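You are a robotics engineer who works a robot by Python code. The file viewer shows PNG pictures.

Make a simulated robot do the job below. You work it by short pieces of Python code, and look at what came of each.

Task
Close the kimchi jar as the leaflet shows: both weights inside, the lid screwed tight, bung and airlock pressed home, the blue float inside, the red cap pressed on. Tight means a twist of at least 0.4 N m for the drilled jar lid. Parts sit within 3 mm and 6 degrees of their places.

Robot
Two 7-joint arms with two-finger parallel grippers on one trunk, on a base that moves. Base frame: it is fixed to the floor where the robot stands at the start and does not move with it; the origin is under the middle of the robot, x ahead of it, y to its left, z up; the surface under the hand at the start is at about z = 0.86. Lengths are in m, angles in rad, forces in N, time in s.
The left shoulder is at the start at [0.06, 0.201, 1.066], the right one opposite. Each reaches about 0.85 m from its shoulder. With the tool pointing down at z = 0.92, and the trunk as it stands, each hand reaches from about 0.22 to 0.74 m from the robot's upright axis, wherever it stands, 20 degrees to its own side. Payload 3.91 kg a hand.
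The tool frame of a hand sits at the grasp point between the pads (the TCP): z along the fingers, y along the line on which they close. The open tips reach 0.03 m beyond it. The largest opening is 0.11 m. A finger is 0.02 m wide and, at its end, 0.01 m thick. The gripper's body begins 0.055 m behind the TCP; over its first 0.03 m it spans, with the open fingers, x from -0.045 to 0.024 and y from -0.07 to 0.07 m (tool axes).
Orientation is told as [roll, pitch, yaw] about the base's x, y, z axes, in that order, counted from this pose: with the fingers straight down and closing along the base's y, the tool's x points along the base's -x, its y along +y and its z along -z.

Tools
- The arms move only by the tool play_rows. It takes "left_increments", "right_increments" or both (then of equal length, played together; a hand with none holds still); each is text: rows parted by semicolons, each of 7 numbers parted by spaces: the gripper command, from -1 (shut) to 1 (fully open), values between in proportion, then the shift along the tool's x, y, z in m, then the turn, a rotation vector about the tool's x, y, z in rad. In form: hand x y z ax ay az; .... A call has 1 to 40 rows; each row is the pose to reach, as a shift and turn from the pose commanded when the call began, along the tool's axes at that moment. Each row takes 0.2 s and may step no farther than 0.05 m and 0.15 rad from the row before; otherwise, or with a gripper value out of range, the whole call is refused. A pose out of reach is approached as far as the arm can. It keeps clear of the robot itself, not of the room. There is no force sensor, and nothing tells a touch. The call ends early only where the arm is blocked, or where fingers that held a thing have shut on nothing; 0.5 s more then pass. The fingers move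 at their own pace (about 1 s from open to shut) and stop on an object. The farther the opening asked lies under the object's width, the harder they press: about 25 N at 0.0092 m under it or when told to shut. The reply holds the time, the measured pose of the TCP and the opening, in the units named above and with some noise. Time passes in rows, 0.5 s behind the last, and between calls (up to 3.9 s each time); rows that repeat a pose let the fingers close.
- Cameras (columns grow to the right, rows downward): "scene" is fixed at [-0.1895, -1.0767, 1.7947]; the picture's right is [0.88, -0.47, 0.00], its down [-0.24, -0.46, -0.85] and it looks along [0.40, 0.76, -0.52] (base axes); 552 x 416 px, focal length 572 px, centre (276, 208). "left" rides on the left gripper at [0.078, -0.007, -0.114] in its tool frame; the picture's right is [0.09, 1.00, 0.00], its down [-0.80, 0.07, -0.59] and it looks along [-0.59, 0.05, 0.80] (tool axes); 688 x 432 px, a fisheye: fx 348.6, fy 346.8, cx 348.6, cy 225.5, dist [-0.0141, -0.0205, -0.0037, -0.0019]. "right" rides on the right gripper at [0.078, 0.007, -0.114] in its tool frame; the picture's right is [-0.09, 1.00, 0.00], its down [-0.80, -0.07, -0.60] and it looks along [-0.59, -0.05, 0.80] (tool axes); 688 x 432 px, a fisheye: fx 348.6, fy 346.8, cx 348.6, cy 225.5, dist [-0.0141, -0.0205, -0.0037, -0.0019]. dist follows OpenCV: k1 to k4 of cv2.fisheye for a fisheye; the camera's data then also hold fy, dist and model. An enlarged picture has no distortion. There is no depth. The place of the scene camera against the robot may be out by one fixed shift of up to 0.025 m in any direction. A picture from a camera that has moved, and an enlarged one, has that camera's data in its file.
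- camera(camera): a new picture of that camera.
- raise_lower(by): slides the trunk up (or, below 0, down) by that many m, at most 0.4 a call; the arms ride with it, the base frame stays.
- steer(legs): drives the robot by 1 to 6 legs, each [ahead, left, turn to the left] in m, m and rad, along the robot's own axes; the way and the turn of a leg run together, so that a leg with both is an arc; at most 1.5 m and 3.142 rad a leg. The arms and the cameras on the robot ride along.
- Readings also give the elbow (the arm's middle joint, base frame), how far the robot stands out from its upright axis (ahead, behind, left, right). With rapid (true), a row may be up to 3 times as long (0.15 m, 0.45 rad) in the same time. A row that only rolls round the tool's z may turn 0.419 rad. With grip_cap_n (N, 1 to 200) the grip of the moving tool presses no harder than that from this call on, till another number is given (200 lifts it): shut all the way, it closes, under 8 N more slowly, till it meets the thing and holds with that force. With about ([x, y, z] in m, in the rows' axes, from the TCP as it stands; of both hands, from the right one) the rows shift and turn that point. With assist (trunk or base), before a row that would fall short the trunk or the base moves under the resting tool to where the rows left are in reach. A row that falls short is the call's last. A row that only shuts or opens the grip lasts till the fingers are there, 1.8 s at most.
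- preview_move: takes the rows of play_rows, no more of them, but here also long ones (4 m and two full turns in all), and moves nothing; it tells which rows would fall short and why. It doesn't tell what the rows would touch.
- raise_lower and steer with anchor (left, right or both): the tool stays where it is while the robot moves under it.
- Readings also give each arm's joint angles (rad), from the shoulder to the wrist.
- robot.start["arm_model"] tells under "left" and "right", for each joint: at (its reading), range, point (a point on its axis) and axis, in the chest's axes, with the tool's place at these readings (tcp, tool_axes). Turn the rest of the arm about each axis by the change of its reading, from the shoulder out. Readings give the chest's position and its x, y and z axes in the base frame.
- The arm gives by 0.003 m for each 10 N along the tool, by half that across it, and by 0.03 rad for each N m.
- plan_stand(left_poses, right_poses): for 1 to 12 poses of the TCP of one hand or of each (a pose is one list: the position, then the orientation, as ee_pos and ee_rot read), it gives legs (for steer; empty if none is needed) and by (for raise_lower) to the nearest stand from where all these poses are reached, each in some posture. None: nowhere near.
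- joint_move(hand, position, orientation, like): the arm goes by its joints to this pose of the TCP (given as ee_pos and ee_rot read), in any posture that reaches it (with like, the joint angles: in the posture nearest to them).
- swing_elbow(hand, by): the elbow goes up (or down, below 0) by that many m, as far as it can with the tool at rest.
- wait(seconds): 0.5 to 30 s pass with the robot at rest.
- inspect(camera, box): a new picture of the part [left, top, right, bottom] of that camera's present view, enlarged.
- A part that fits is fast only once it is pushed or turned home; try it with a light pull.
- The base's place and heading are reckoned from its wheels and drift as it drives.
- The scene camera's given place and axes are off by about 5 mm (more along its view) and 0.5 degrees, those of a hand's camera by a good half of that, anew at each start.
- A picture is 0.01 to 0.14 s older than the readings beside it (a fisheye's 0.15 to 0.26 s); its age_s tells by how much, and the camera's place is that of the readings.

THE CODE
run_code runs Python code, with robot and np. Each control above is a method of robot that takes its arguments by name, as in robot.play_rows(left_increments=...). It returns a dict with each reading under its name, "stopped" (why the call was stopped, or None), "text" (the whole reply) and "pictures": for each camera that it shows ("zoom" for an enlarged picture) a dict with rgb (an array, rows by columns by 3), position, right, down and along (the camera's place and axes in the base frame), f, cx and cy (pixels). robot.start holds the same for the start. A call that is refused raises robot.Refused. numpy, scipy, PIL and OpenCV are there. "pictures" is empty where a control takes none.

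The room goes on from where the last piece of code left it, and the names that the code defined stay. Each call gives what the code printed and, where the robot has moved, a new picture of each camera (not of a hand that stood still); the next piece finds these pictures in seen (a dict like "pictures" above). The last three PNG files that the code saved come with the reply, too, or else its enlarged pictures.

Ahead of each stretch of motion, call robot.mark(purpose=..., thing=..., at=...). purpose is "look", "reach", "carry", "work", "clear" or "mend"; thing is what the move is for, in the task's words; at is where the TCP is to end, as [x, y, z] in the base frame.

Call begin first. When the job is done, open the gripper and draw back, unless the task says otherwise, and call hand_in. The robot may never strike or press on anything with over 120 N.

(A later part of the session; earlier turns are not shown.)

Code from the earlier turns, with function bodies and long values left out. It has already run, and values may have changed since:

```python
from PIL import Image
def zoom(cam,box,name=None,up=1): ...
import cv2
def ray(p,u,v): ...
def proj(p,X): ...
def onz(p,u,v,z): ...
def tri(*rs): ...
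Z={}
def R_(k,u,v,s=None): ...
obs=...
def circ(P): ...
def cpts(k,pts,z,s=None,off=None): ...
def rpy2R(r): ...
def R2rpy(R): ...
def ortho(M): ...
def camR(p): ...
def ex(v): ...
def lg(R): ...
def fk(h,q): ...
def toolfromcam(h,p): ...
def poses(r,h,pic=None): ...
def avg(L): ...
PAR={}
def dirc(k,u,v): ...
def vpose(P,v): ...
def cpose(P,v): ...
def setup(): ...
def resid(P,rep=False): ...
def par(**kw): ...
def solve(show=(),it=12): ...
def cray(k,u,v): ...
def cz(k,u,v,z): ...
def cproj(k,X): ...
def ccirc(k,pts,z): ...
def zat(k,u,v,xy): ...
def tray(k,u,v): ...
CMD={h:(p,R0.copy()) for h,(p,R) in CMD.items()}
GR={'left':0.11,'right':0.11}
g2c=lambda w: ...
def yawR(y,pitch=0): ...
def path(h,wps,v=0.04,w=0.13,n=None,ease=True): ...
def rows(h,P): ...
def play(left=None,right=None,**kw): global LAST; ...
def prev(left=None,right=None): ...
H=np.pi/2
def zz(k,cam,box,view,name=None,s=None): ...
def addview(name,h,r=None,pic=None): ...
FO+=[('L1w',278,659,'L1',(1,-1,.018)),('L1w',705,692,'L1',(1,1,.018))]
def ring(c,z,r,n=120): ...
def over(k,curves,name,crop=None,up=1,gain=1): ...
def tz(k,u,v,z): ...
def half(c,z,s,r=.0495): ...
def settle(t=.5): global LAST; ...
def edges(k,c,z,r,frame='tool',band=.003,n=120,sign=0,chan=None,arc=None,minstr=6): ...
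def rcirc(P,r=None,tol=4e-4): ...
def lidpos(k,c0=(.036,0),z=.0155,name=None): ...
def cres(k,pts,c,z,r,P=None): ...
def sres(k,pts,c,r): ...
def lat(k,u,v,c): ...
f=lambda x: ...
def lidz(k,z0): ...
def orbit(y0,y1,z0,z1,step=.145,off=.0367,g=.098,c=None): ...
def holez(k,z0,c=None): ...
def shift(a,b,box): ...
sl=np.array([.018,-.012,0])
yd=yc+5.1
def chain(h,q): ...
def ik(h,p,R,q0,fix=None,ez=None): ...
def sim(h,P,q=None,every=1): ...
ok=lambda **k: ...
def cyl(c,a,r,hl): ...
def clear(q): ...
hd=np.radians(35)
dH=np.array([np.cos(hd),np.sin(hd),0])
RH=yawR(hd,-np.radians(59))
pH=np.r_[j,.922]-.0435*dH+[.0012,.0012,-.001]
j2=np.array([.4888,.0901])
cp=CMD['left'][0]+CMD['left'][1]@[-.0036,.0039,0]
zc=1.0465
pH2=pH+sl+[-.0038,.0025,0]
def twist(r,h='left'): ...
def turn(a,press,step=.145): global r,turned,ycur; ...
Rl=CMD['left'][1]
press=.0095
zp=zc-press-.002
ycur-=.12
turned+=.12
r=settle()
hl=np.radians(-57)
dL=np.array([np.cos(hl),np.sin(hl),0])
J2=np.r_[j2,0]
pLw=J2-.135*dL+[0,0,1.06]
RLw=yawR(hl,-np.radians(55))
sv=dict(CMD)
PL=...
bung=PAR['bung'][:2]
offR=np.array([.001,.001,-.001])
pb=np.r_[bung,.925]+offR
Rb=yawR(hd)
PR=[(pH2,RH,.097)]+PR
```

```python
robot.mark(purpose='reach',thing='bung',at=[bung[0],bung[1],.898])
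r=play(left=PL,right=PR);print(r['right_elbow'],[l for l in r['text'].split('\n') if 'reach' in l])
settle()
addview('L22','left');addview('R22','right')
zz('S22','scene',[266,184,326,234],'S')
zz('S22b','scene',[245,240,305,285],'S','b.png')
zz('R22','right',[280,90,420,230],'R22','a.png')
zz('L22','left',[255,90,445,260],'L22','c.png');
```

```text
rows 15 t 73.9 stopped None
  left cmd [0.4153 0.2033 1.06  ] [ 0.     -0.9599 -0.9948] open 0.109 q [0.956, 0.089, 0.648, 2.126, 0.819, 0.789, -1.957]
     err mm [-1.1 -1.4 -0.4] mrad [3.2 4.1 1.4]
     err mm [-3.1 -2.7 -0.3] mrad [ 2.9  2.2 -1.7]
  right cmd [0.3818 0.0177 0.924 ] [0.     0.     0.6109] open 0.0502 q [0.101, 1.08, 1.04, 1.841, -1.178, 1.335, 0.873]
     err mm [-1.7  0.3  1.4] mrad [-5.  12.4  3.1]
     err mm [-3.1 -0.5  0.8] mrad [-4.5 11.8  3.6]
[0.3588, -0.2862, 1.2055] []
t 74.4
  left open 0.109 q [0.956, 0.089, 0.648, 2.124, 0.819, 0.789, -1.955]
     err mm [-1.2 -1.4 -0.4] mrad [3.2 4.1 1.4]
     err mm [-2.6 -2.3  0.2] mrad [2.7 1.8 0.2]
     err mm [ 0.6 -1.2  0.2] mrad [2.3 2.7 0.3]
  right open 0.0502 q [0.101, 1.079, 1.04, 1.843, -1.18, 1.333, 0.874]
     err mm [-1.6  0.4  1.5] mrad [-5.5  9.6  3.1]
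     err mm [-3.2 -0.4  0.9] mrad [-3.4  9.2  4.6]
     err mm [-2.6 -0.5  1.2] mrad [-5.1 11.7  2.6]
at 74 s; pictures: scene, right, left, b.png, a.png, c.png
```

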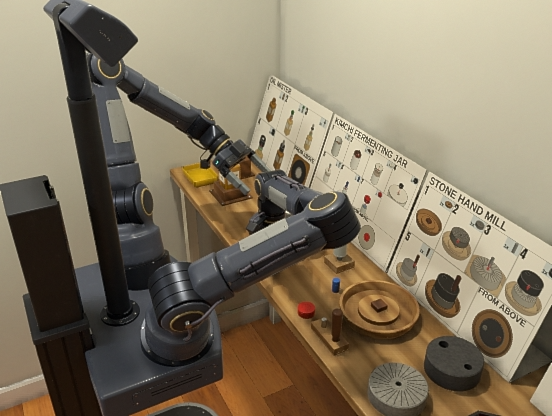

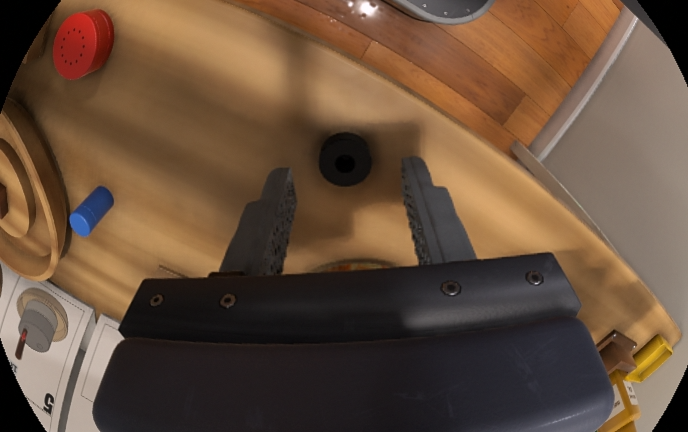

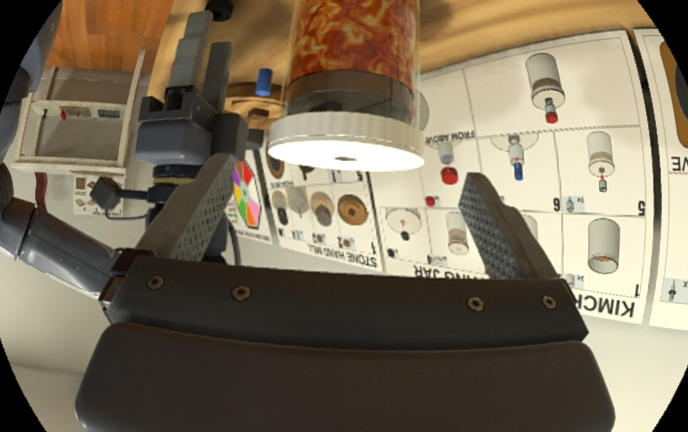

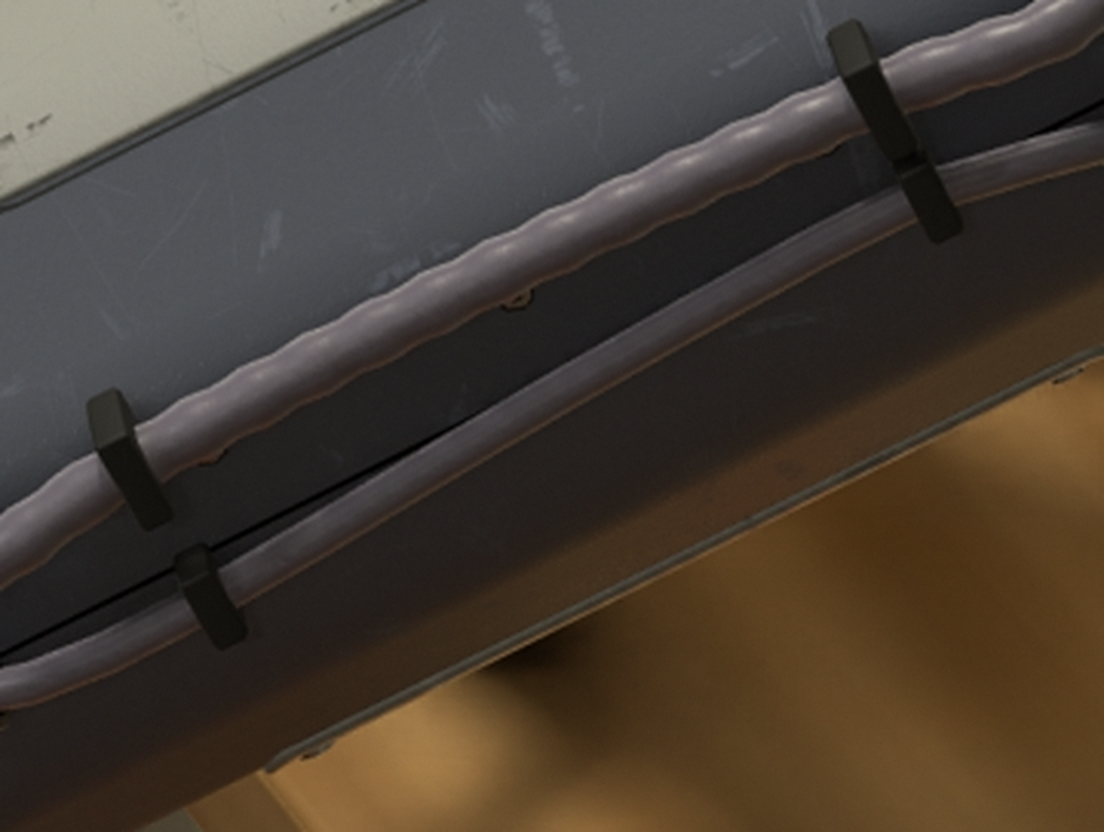

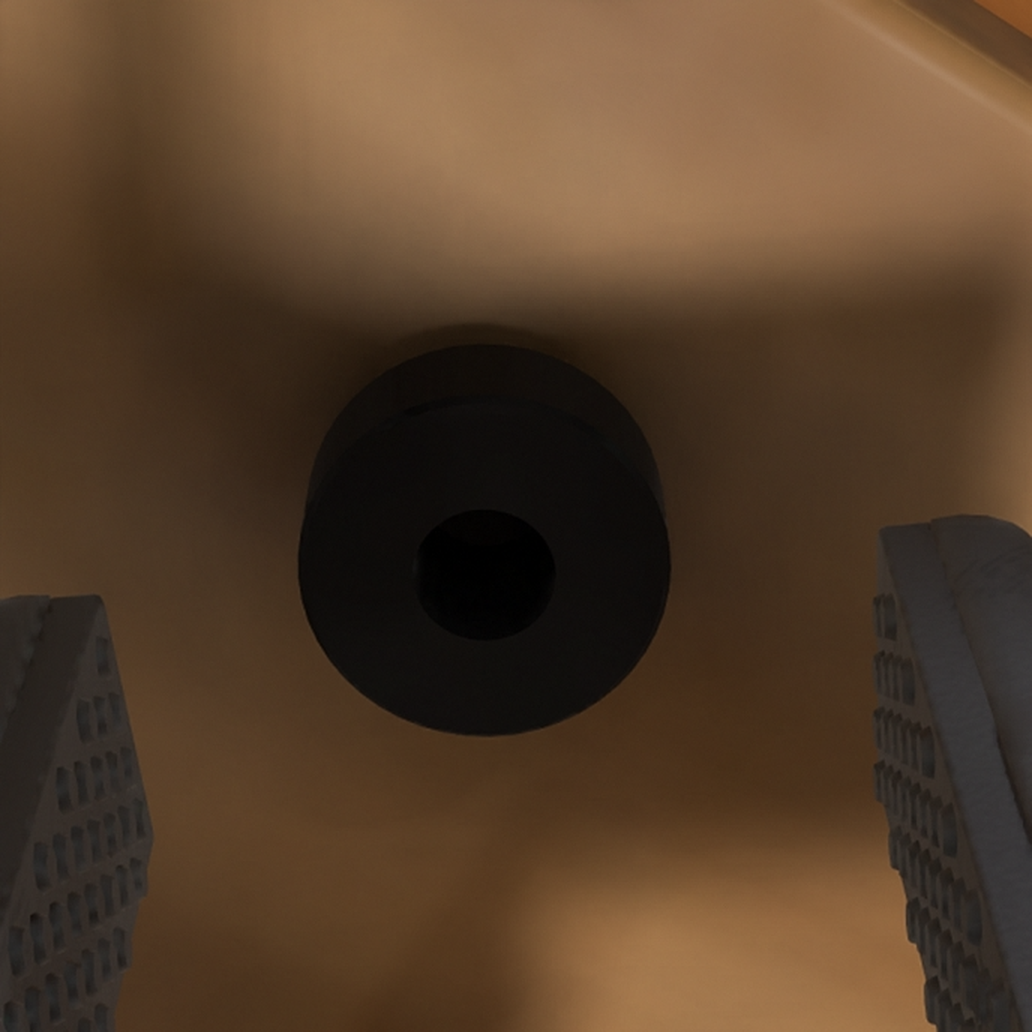

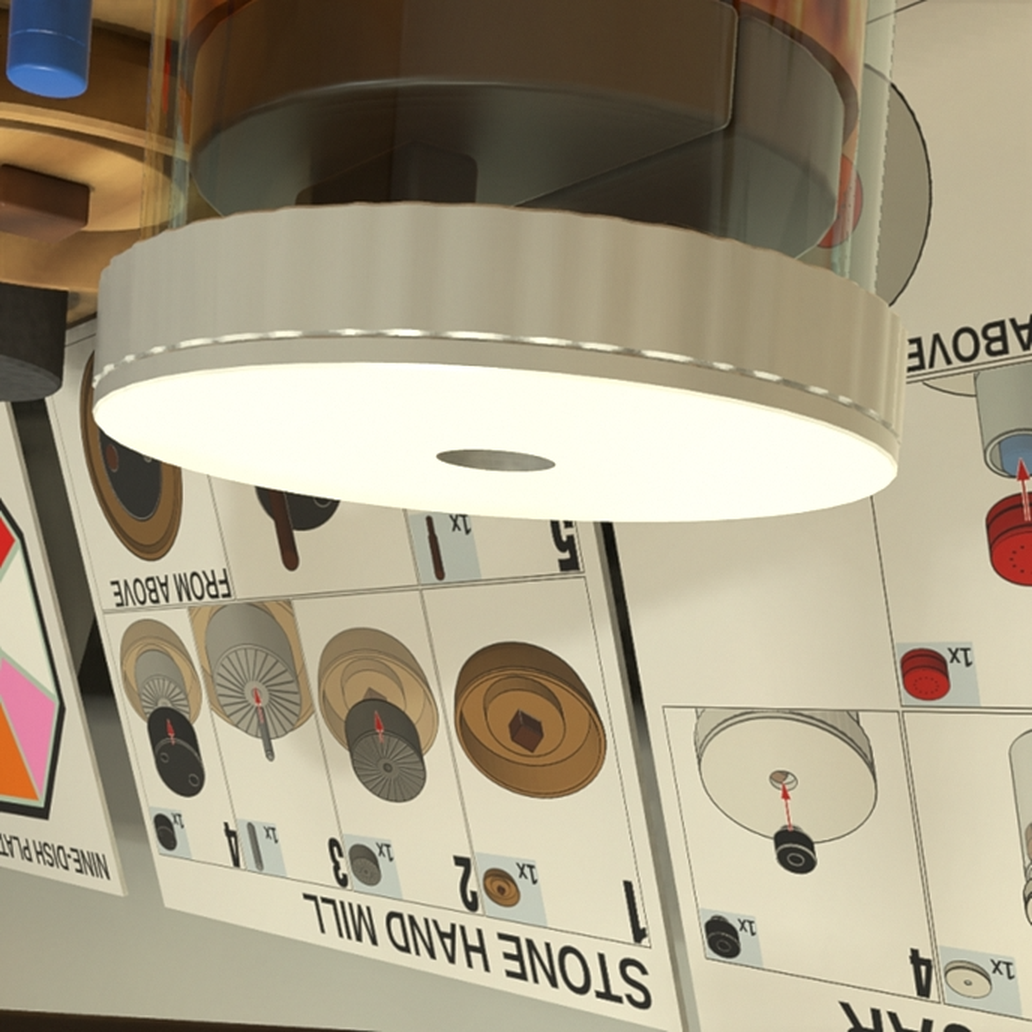

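```python
zz('L22b','left',[175,0,255,60],'L22')
obs['bung'].append(('R22',484.5,575))
FO+=[('R22',101,594,'R22',(1,-1,.0251)),('R22',154,840,'R22',(-1,-1,.0251)),('R22',877,527,'R22',(1,1,.0251))]
solve(['bung','c_right','v_R22','fing'])
p,R=vpose(PAR,'R22');print(p,PAR['bung']-p,(PAR['bung']-p)@R)
b=PAR['bung']
print(circ([cz('R22',u,v,b[2]) for u,v in [(298,568),(672,572),(485,737),(350,685),(620,685)]]),circ([cz('R22',u,v,b[2]) for u,v in [(414,575),(556,575),(484,510),(486,640)]]))
over('L22b',[ring(b,b[2],.0137,30),ring(b,b[2]-.011,.0137,30),ring(b,.861,.008,30)],'a.png',gain=2.2)
over('Ssm',[ring(b,b[2],.0137,30),ring(b,b[2]-.011,.0137,30),ring(b,.861,.008,30)],'b.png',crop=(110,150,310,320),up=4,gain=2.2)
zz('L22l','left',[410,110,560,260],'L22');Image.fromarray(Z['L22l']['rgb'][::-1,::-1]).resize((1032,1032),Image.LANCZOS).save('c.png')
```

```text
blkb Sjar 0.74 mm
c Ljar jar zk [-0.   1.4  0.1  0.4 -0.2]
c Srim jar zrim [ 0.3  0.4  0.7  0.4 -0.1 -0.2 -0.5  0.  -0.4]
c S1jar jar1 zk [ 0.1 -0.2  0.2  0.2  0.  -0.1 -0.3  0.  -0.3 -0.6 -0.4 -0.7]
c S1jar jar1 zrim [ 0.7 -1.4 -0.6  0.1  0.1  0.3 -0.5  0.8]
it 1 chi 138.00416178341024 203
code13:16: RuntimeWarning: invalid value encountered in sqrt
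  sd=un(np.sqrt(np.diag(np.linalg.pinv(J.T@J))))
bung [0.3806 0.0167 0.8778] +- [0.4 0.4 0.7]
c_right [ 0.0009  0.0008 -0.0011 -0.0005  0.0041  0.0053] +- [0.3 0.2 0.6 1.2 1.7 1. ]
v_R22 [ 0.0003  0.      0.0001  0.     -0.      0.    ] +- [0.4 0.4 0.6 1.  1.  1. ]
fing [0.0097 0.0292 0.0007] +- [0.1 0.6 0.1]
[0.38   0.0177 0.9255] [ 0.0006 -0.001  -0.0477] [-0.0004 -0.0013  0.0477]
(array([0.3803, 0.0166, 0.014 ]), np.float64(2.996078541123874e-05)) (array([0.3805, 0.0168, 0.0053]), np.float64(4.626575739987451e-06))
at 74 s; pictures: a.png, b.png, c.png
```

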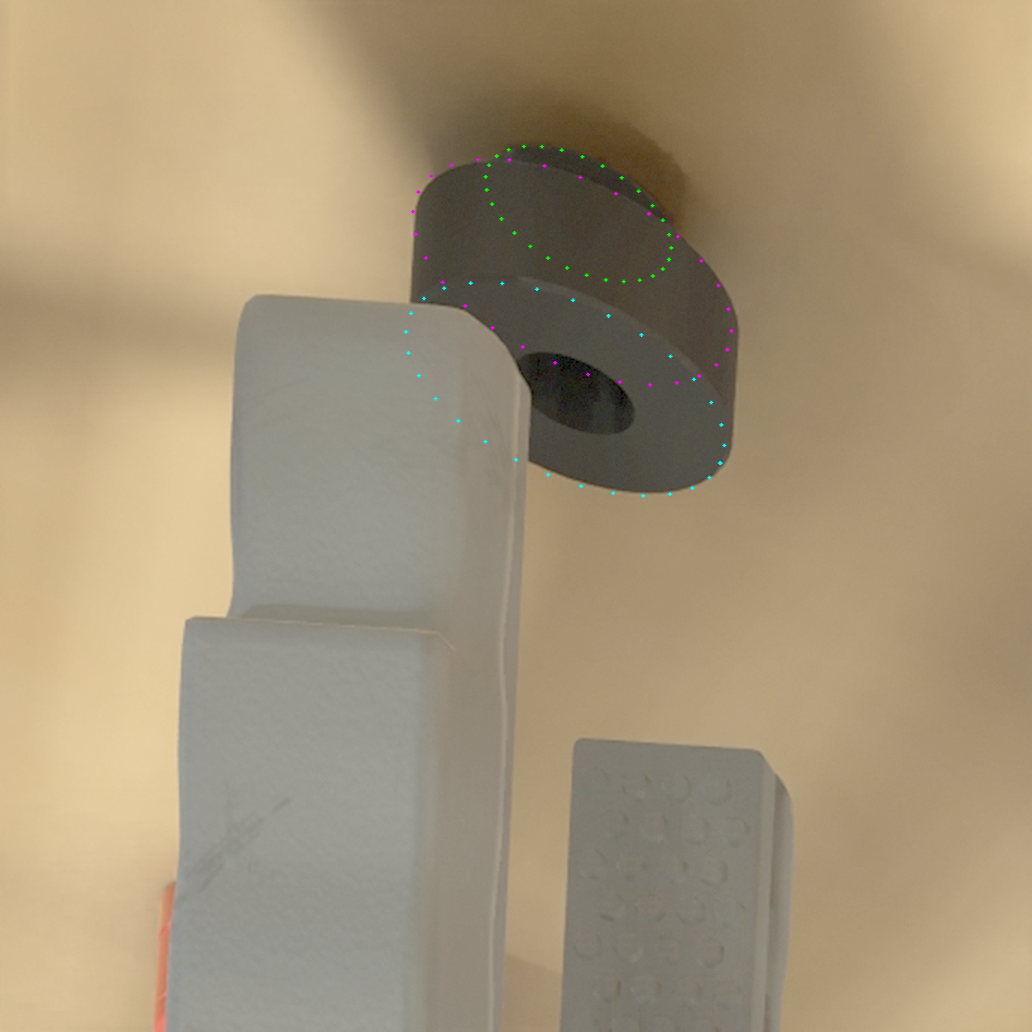

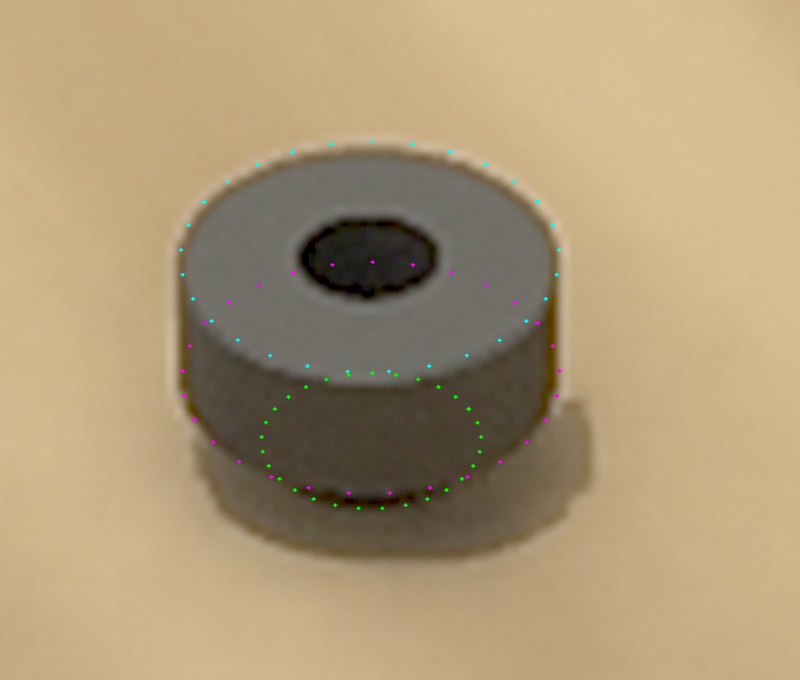

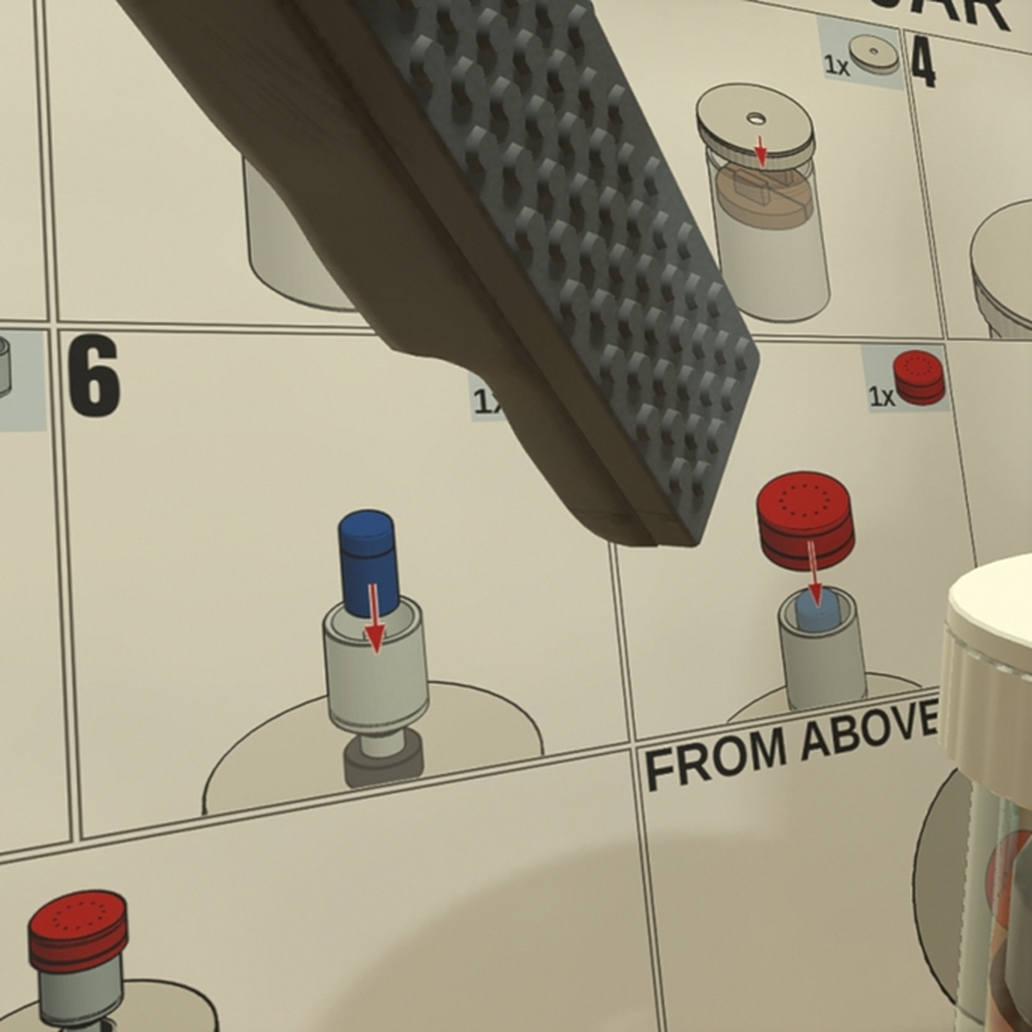

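```python
RC=lambda y:yawR(y)@ex([0,-.006,0])
gb=np.array([pb[0]+.0005,pb[1]-.001,.8965]);Rb=RC(hd)
PR=[(gb+[0,0,d],Rb,g) for d,g in [(.02,.046),(.008,.042),(0,.04)]]+[(gb,Rb,0)]*2
r=play(right=PR)
zz('R23','right',[280,110,420,250],'R22','a.png');zz('L23b','left',[175,0,255,60],'L22','b.png')
assert .023<r['right_gripper_width']<.029
tb=np.r_[j2,1.056]+[.0015,.0003,-.001]
robot.mark(purpose='carry',thing='bung',at=[tb[0],tb[1],1.046])
PR=path('right',[(gb+[0,0,.07],RC(hd+.1),0),(gb+[.015,.01,.155],RC(hd+.5),0),(tb+[-.03,-.02,.016],RC(H-.05),0),(tb,RC(H),0)],v=.028)
sim('right',PR,every=4);assert ok(right=PR)
r=play(right=PR);print(r['right_elbow'])
settle()
addview('R24','right')
zz('L24','left',[300,120,400,210],'L22','c.png');
```

```text
rows 5 t 76.0 stopped None
  right cmd [0.3823 0.0167 0.8965] [ 0.     -0.006   0.6109] open 0.0269 q [0.11, 1.127, 0.998, 1.862, -1.251, 1.286, 0.902]
     err mm [-1.6 -0.2  3.4] mrad [-3.2  6.3  4.1]
     err mm [-2.9  0.3  2.4] mrad [-3.1  5.6  3.6]
1 [ 0.11  1.11  1.02  1.86 -1.23  1.3   0.88] [ 0.361 -0.284  1.196] 
5 [ 0.09  0.98  1.22  1.72 -1.05  1.53  0.5 ] [ 0.34  -0.289  1.235] 
9 [-0.05  1.07  1.26  1.38 -1.11  1.73 -0.1 ] [ 0.357 -0.242  1.223] 
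12 [-0.17  1.2   1.21  1.11 -1.2   1.76 -0.4 ] [ 0.371 -0.193  1.201] 
every row is in reach
rows 12 t 79.4 stopped None
  right cmd [0.4903 0.0904 1.055 ] [ 0.     -0.006   1.5708] open 0.0269 q [-0.175, 1.187, 1.196, 1.108, -1.187, 1.752, -0.396]
     err mm [-0.3  1.2 -0.1] mrad [-2.   5.  -3.8]
     err mm [-2.6  0.6  1.3] mrad [ 0.1  4.1 -3.7]
[0.3722, -0.1918, 1.2026]
t 79.9
  left open 0.109 q [0.956, 0.089, 0.648, 2.126, 0.819, 0.787, -1.957]
     err mm [-1.1 -1.1 -0.6] mrad [3.2 4.1 1.4]
     err mm [-2.8 -2.   0.8] mrad [ 3.9  1.9 -0.2]
     err mm [ 0.6 -0.9  0.1] mrad [1.8 2.8 0.3]
  right open 0.0269 q [-0.175, 1.187, 1.196, 1.107, -1.187, 1.752, -0.396]
     err mm [-0.3  1.2 -0.1] mrad [-2.   5.  -5.8]
     err mm [-2.4  0.6  1.5] mrad [ 0.5  4.1 -4.6]
     err mm [-0.7  1.3 -0.6] mrad [-1.1  6.1 -3.9]
at 80 s; pictures: scene, right, a.png, b.png, c.png
```

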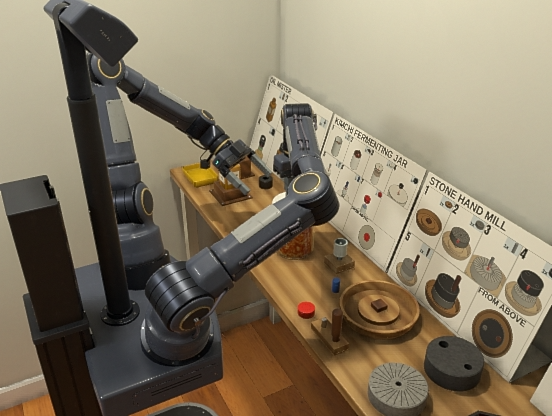

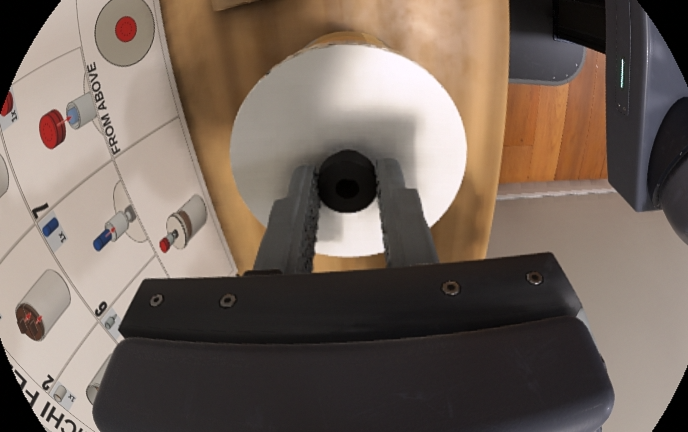

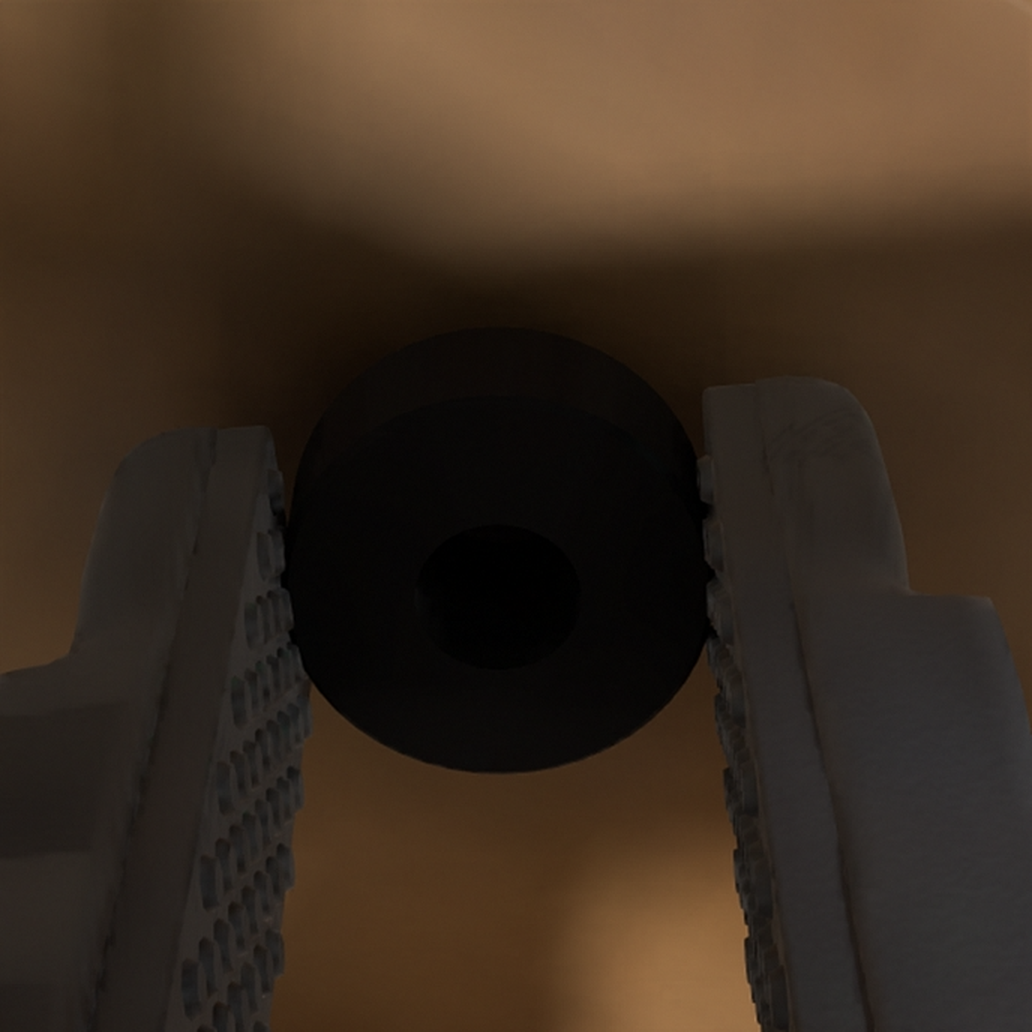

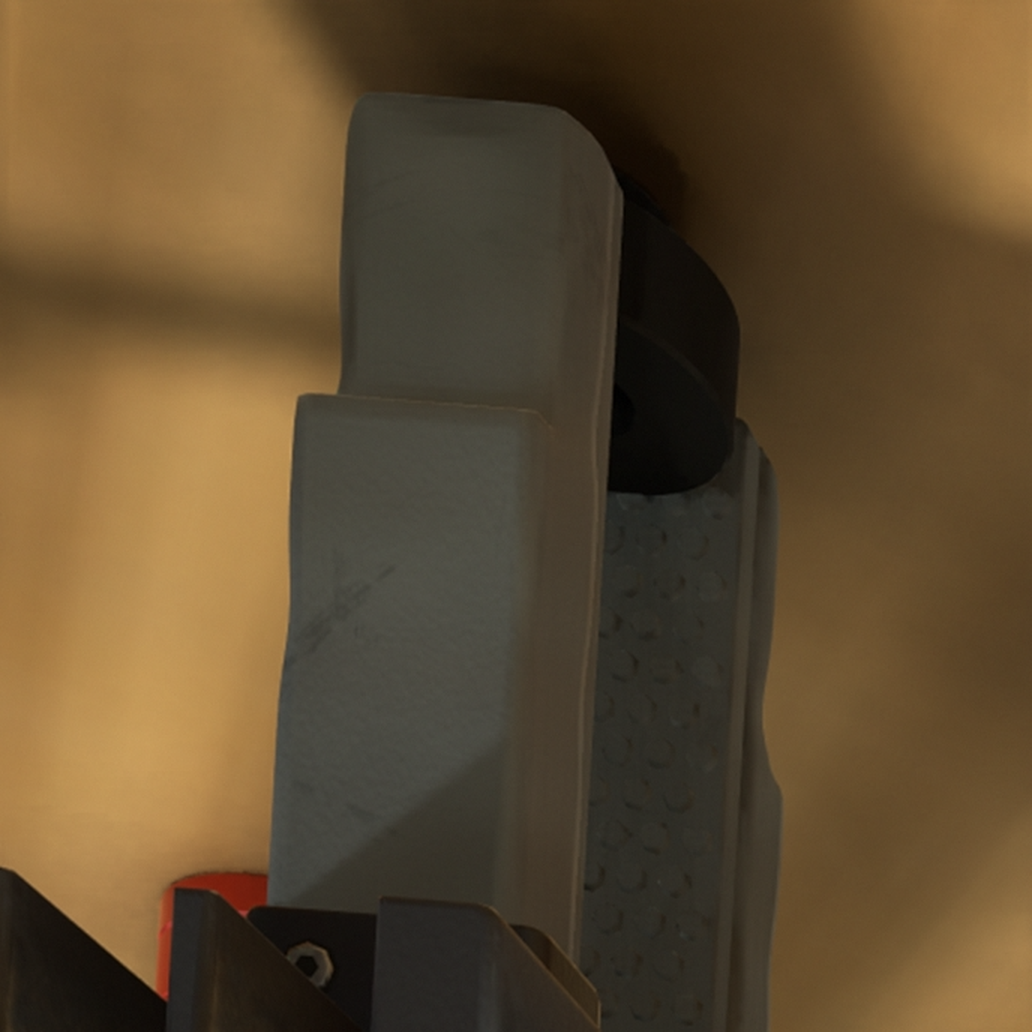

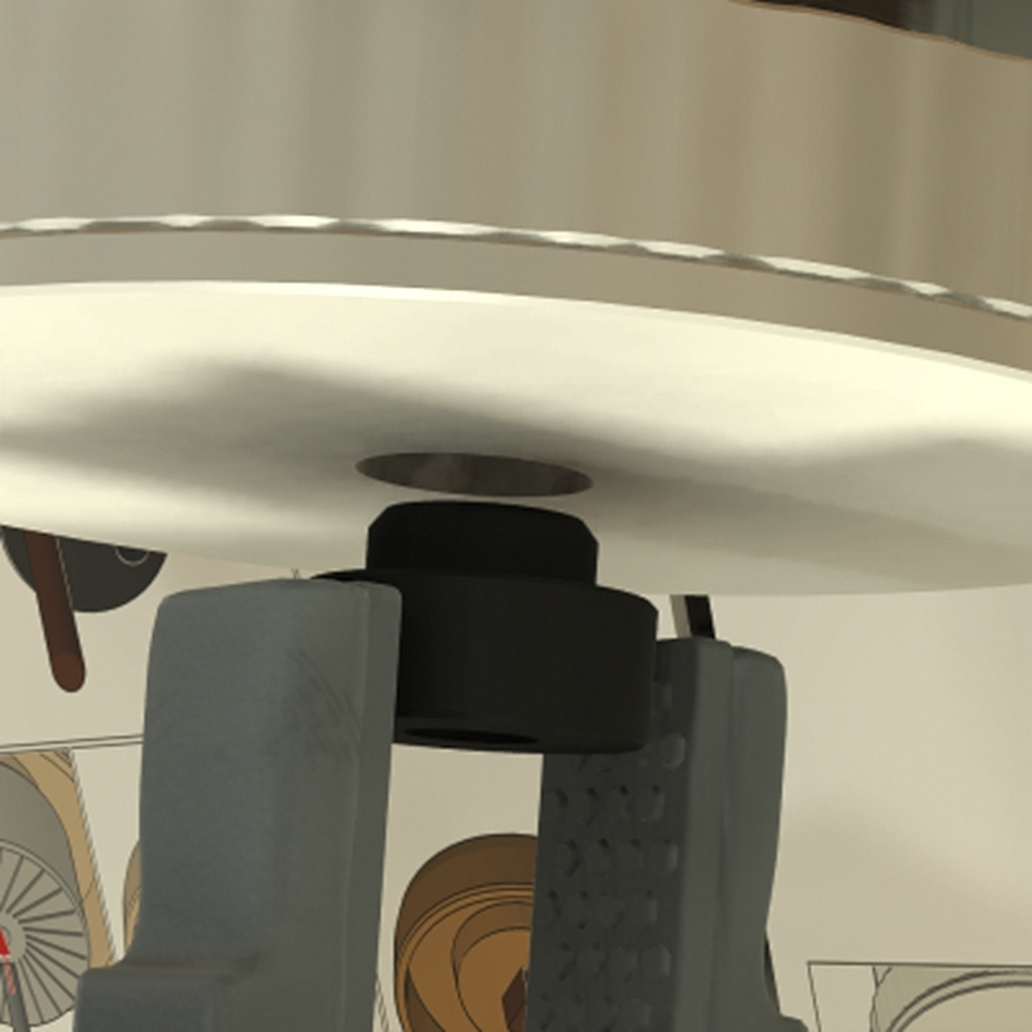

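```python
zz('R24','right',[215,25,485,275],'R24')
a=[lat('L24',u,v,j2) for u,v in [(356,466),(593,483),(368,535),(598,550)]];print(a)
dl=(a[2]+a[3]-a[0]-a[1])/2;o,d=cray('L24',475,475);nL=np.array([-d[1],d[0]]);nL/=np.linalg.norm(nL);print('left lateral',dl,nL)
print(zat('L24',474,475,j2),zat('L24',484,516,j2),zat('L24',468,737,j2))
E=edges('R24',(0,0),.0412,.0612,band=.004);P=np.array([tz('R24',u,v,.0412) for u,v in E]);m=np.abs(P[:,0])<.04
ql=rcirc(P[m|(P[:,0]<0)]);print('lid',ql)
zz('R24b','right',[280,110,420,250],'R24')
Eb=edges('R24b',(0,0),.0213,.0053,band=.002,n=40,minstr=.5);qb=rcirc([tz('R24b',u,v,.0213) for u,v in Eb]);print('bung',qb)
Eo=edges('R24b',(0,0),.0218,.014,band=.002,n=30,arc=(125,235),minstr=.5);print('bung outer',rcirc([tz('R24b',u,v,.0218) for u,v in Eo],r=.014))
p,R=vpose(PAR,'R24');print('bung-lid (world)',R@np.r_[qb[0][:2]-ql[0][:2],-.004])
over('R24',[[cz('R24',u,v,1.) for u,v in E]],'a.png')
```

```text
[np.float64(-0.00916309689698923), np.float64(0.00934322941468511), np.float64(-0.007865461690934005), np.float64(0.010095296084265305)]
left lateral 0.0010248509378177097 [0.8209 0.571 ]
[0.4888 0.0901 1.0147] [0.4897 0.0907 1.0179] [0.4896 0.0907 1.0351]
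lid (array([0.0018, 0.0004, 0.0607]), 0.0001, 67, 69)
bung (array([-0.    , -0.0001,  0.0054]), 5e-05, 36, 40)
bung outer (array([-0.0001, -0.    ,  0.014 ]), 1e-05, 30, 30)
bung-lid (world) [0.0006 0.0019 0.004 ]
at 80 s; pictures: a.png
```

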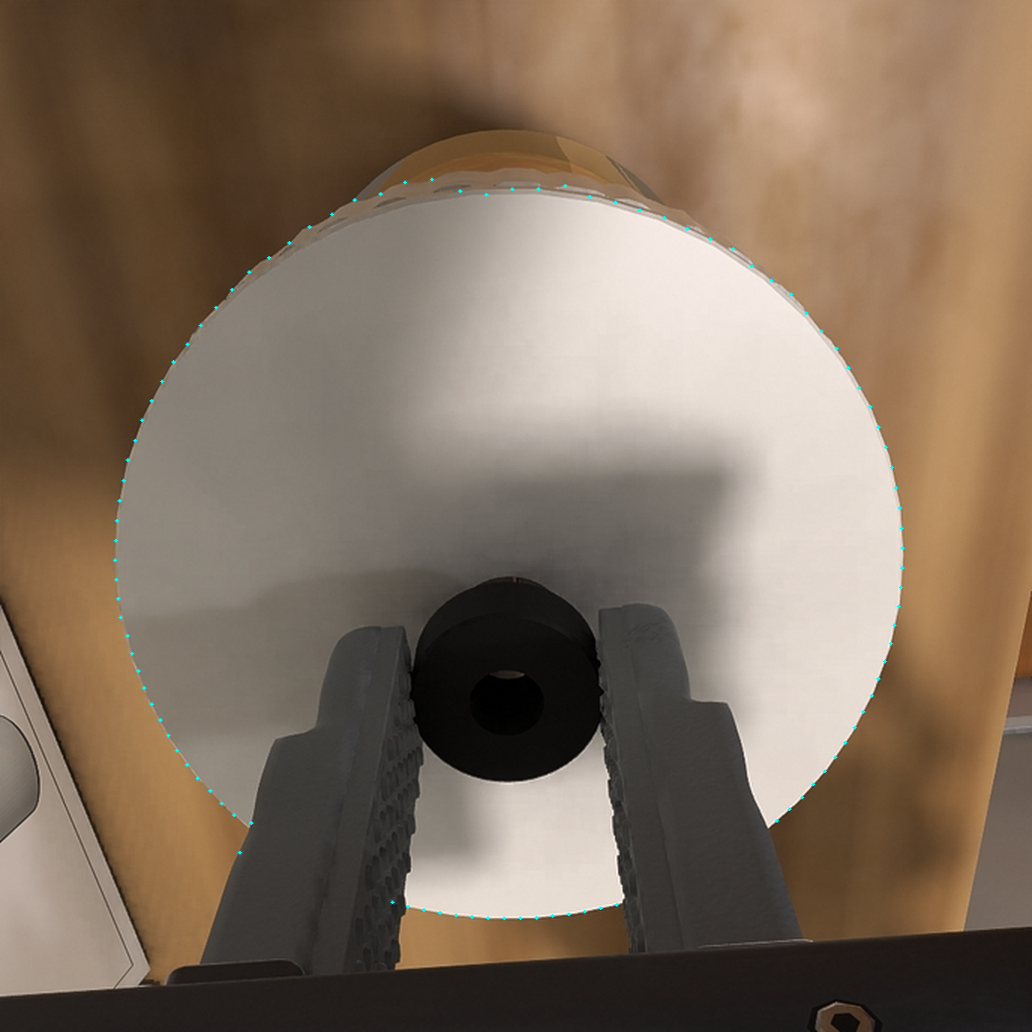

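```python
tb2=tb+[-.0005,-.0012,0];RJ=RC(H)
robot.mark(purpose='work',thing='bung',at=list(tb2+[0,0,-.009]))
r=play(right=[(tb2+[0,0,-d],RJ,0) for d in [.001,.003,.006,.009,.013,.0165]])
settle()
zz('L25','left',[300,120,400,210],'L22','c.png');
zz('R25b','right',[280,110,420,250],'R24','a.png');
```

```text
rows 6 t 81.4 stopped None
  right cmd [0.4898 0.0892 1.0385] [ 0.     -0.006   1.5708] open 0.0269 q [-0.155, 1.199, 1.21, 1.136, -1.208, 1.738, -0.38]
     err mm [-0.2 -0.8  7.5] mrad [ 3.  -0.  -6.8]
     err mm [-0.6  0.1  9.8] mrad [ 4.8 -3.  -6.9]
t 81.9
  left open 0.109 q [0.956, 0.087, 0.648, 2.124, 0.817, 0.791, -1.953]
     err mm [-1.3 -1.1 -0.7] mrad [3.2 4.1 1.4]
     err mm [-1.6 -2.3  1.3] mrad [ 3.5  2.2 -1. ]
     err mm [ 0.5 -0.8 -0. ] mrad [1.9 2.6 0.3]
  right open 0.0269 q [-0.155, 1.199, 1.21, 1.136, -1.208, 1.738, -0.379]
     err mm [-0.2 -0.8  7.5] mrad [ 3.  -2.  -6.8]
     err mm [-0.6  0.   9.7] mrad [ 4.8 -3.  -8. ]
     err mm [-0.9 -0.3  8.5] mrad [ 2.8 -1.1 -6.9]
at 82 s; pictures: scene, right, c.png, a.png
```

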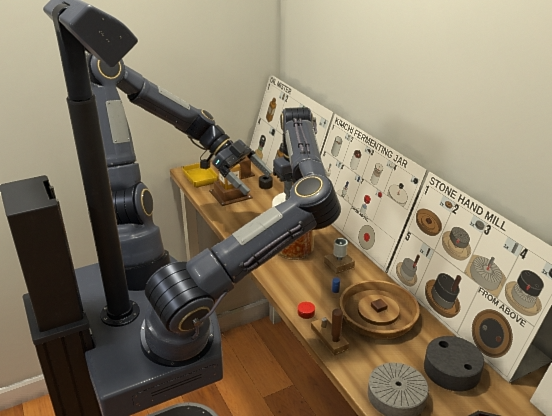

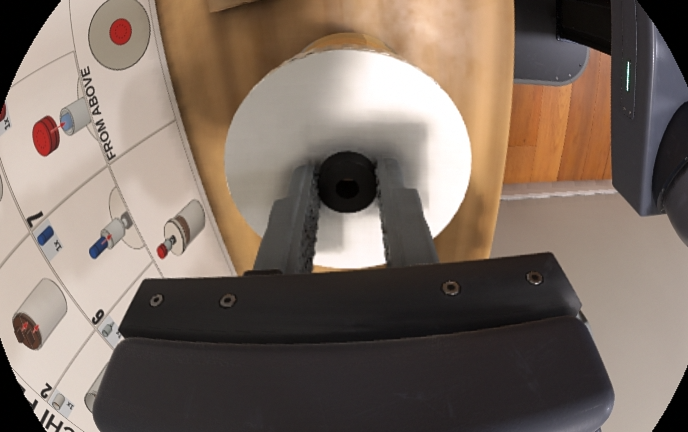

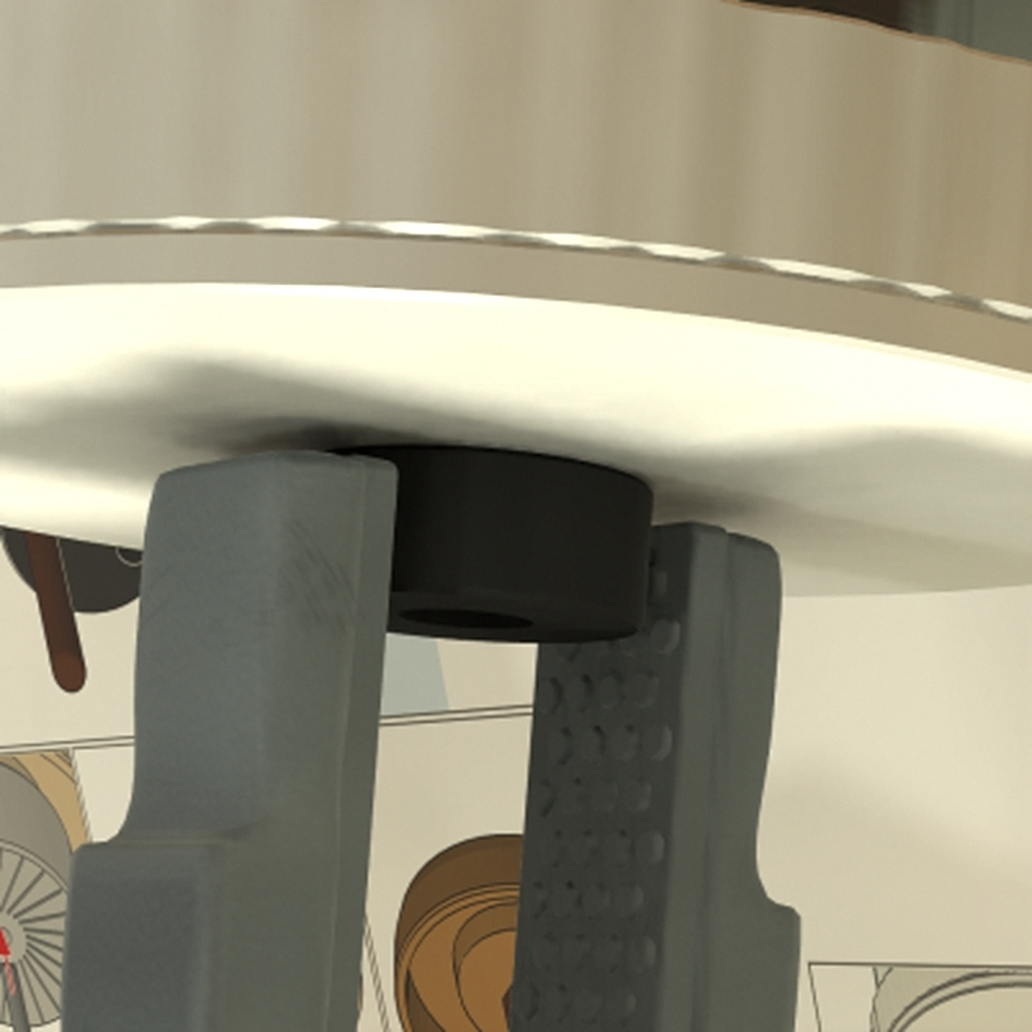

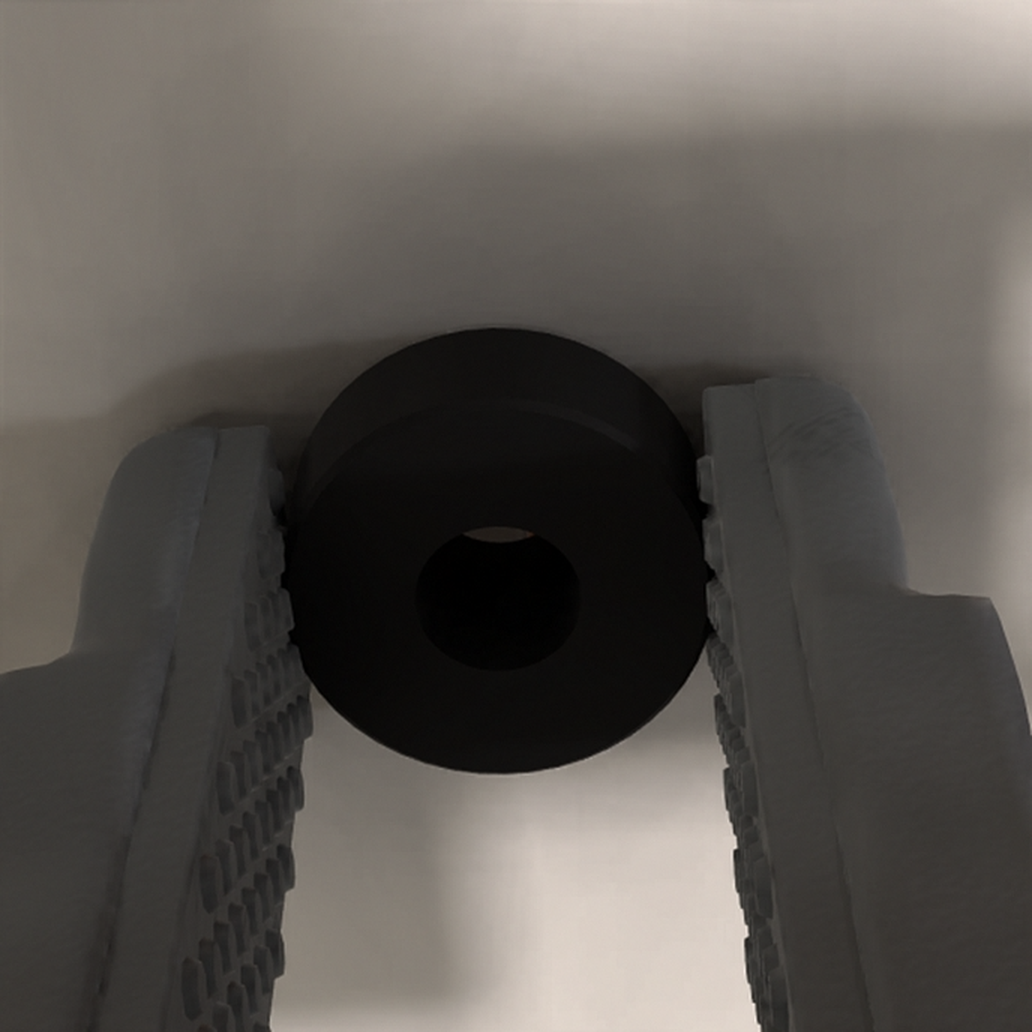

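```python
print(zat('L25',467,619,j2))
r=play(right=[(tb2+[0,0,-d],RJ,0) for d in [.011,.0072]])
settle()
zz('L26','left',[300,120,400,210],'L22','c.png');
def sh(a,b,box,m=30):
    l,t,r_,b_=[int(x/Z[a]['s']) for x in box];A=Z[a]['rgb'][t:b_,l:r_].astype(np.float32)**.6;B=Z[b]['rgb'][t-m:b_+m,l-m:r_+m].astype(np.float32)**.6
    M=cv2.matchTemplate(B,A,cv2.TM_CCOEFF_NORMED);M=cv2.resize(M,None,fx=5,fy=5,interpolation=cv2.INTER_CUBIC);i=np.unravel_index(M.argmax(),M.shape)
    return round(((i[1]-2)/5-m)*Z[a]['s'],1),round(((i[0]-2)/5-m)*Z[a]['s'],1),round(float(M.max()),2)
print('bung',sh('L25','L26',(400,590,660,660)),'lid',sh('L25','L26',(100,200,900,330)))
```

```text
[0.489  0.0903 1.0259]
rows 2 t 82.5 stopped None
  right cmd [0.4898 0.0892 1.0478] [ 0.     -0.006   1.5708] open 0.0269 q [-0.157, 1.197, 1.206, 1.134, -1.203, 1.74, -0.382]
     err mm [-0.1 -0.8 -1.7] mrad [ 3.   2.  -6.8]
     err mm [-2.1 -0.5 -0.7] mrad [ 2.   0.2 -6.2]
t 83.0
  left open 0.109 q [0.956, 0.084, 0.648, 2.124, 0.819, 0.792, -1.953]
     err mm [-1.2 -0.9 -0.3] mrad [3.2 4.1 1.4]
     err mm [-2.4 -2.4  0.9] mrad [3.5 1.5 0.1]
     err mm [-0.5  0.4 -0.1] mrad [1.7 2.3 1.1]
  right open 0.0269 q [-0.157, 1.197, 1.206, 1.134, -1.203, 1.74, -0.382]
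     err mm [-0.1 -0.8 -1.7] mrad [ 3.   2.  -5.8]
     err mm [-1.9 -0.5 -0.4] mrad [ 2.   0.3 -6.3]
     err mm [-0.   1.  -3.2] mrad [ 2.4  2.  -4.7]
bung (np.float64(-1.8), np.float64(-3.9), 1.0) lid (np.float64(-3.3), np.float64(-5.1), 1.0)
at 83 s; pictures: scene, c.png
```

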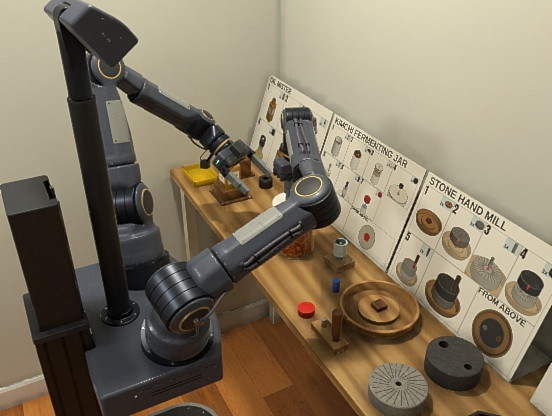

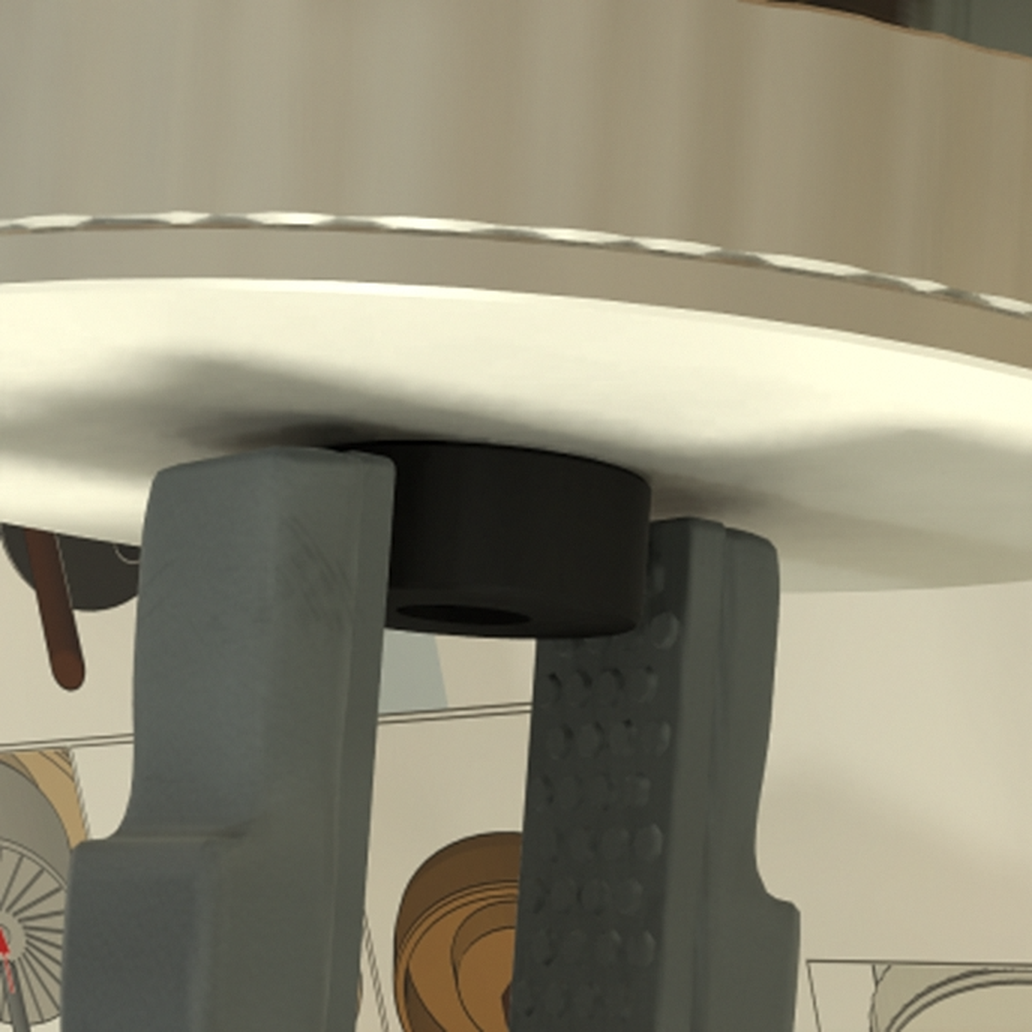

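```python
air=PAR['airtop'];print(air)
ga=np.r_[air[:2],.939]+[.001,0,-.001]
robot.mark(purpose='reach',thing='airlock',at=list(ga))
PR=[(tb2+[0,0,-.0085],RJ,.042),(tb2+[0,0,-.008],RJ,.046)]
sv=dict(CMD);CMD['right']=PR[-1][:2];GR['right']=.046
PR+=path('right',[(tb2+[.002,-.003,.012],RJ,.055),([.535,.005,1.062],RJ,.062),(ga+[0,0,.055],RJ,.062),(ga,RJ,.058)],v=.027)
CMD.update(sv)
sim('right',PR,every=4);assert ok(right=PR)
r=play(right=PR);print(r['right_elbow'])
settle()
addview('R27','right')
zz('R27','right',[260,110,440,280],'R27','a.png')
zz('L27','left',[300,120,400,210],'L22','c.png');
zz('S27','scene',[305,205,375,280],'S','b.png');
```

```text
[ 0.5606 -0.0358  0.9368]
1 [-0.16  1.2   1.2   1.13 -1.21  1.74 -0.39] [ 0.372 -0.196  1.198] 
5 [-0.1   1.16  1.22  1.1  -1.2   1.78 -0.48] [ 0.369 -0.218  1.205] 
9 [ 0.09  1.16  1.2   1.13 -1.25  1.72 -0.65] [ 0.369 -0.274  1.184] 
13 [ 0.18  1.27  1.14  1.22 -1.33  1.57 -0.63] [ 0.378 -0.289  1.141] 
every row is in reach
rows 13 t 86.4 stopped None
  right cmd [ 0.5616 -0.0358  0.938 ] [ 0.     -0.006   1.5708] open 0.0575 q [0.169, 1.244, 1.105, 1.229, -1.297, 1.555, -0.632]
     err mm [-1.2  0.4 -0.3] mrad [-5.   6.   3.2]
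     err mm [-0.8 -0.1  1.6] mrad [-5.7  3.3  2.9]
[0.3761, -0.2889, 1.1498]
t 86.9
  left open 0.109 q [0.958, 0.089, 0.648, 2.128, 0.82, 0.787, -1.958]
     err mm [-1.1 -1.6 -0.5] mrad [3.2 4.1 1.4]
     err mm [-1.2 -1.7  0.7] mrad [3.3 3.7 1. ]
     err mm [-1.4 -0.5  0.4] mrad [2.9 3.7 1. ]
  right open 0.0575 q [0.169, 1.244, 1.107, 1.229, -1.297, 1.555, -0.632]
     err mm [-1.2  0.5  0.1] mrad [-2.   5.   3.2]
     err mm [-0.8  0.4  2.2] mrad [-3.9  2.8  3.4]
     err mm [-1.3 -1.9 -0.2] mrad [-3.5  6.1  4.3]
at 87 s; pictures: scene, right, a.png, c.png, b.png
```

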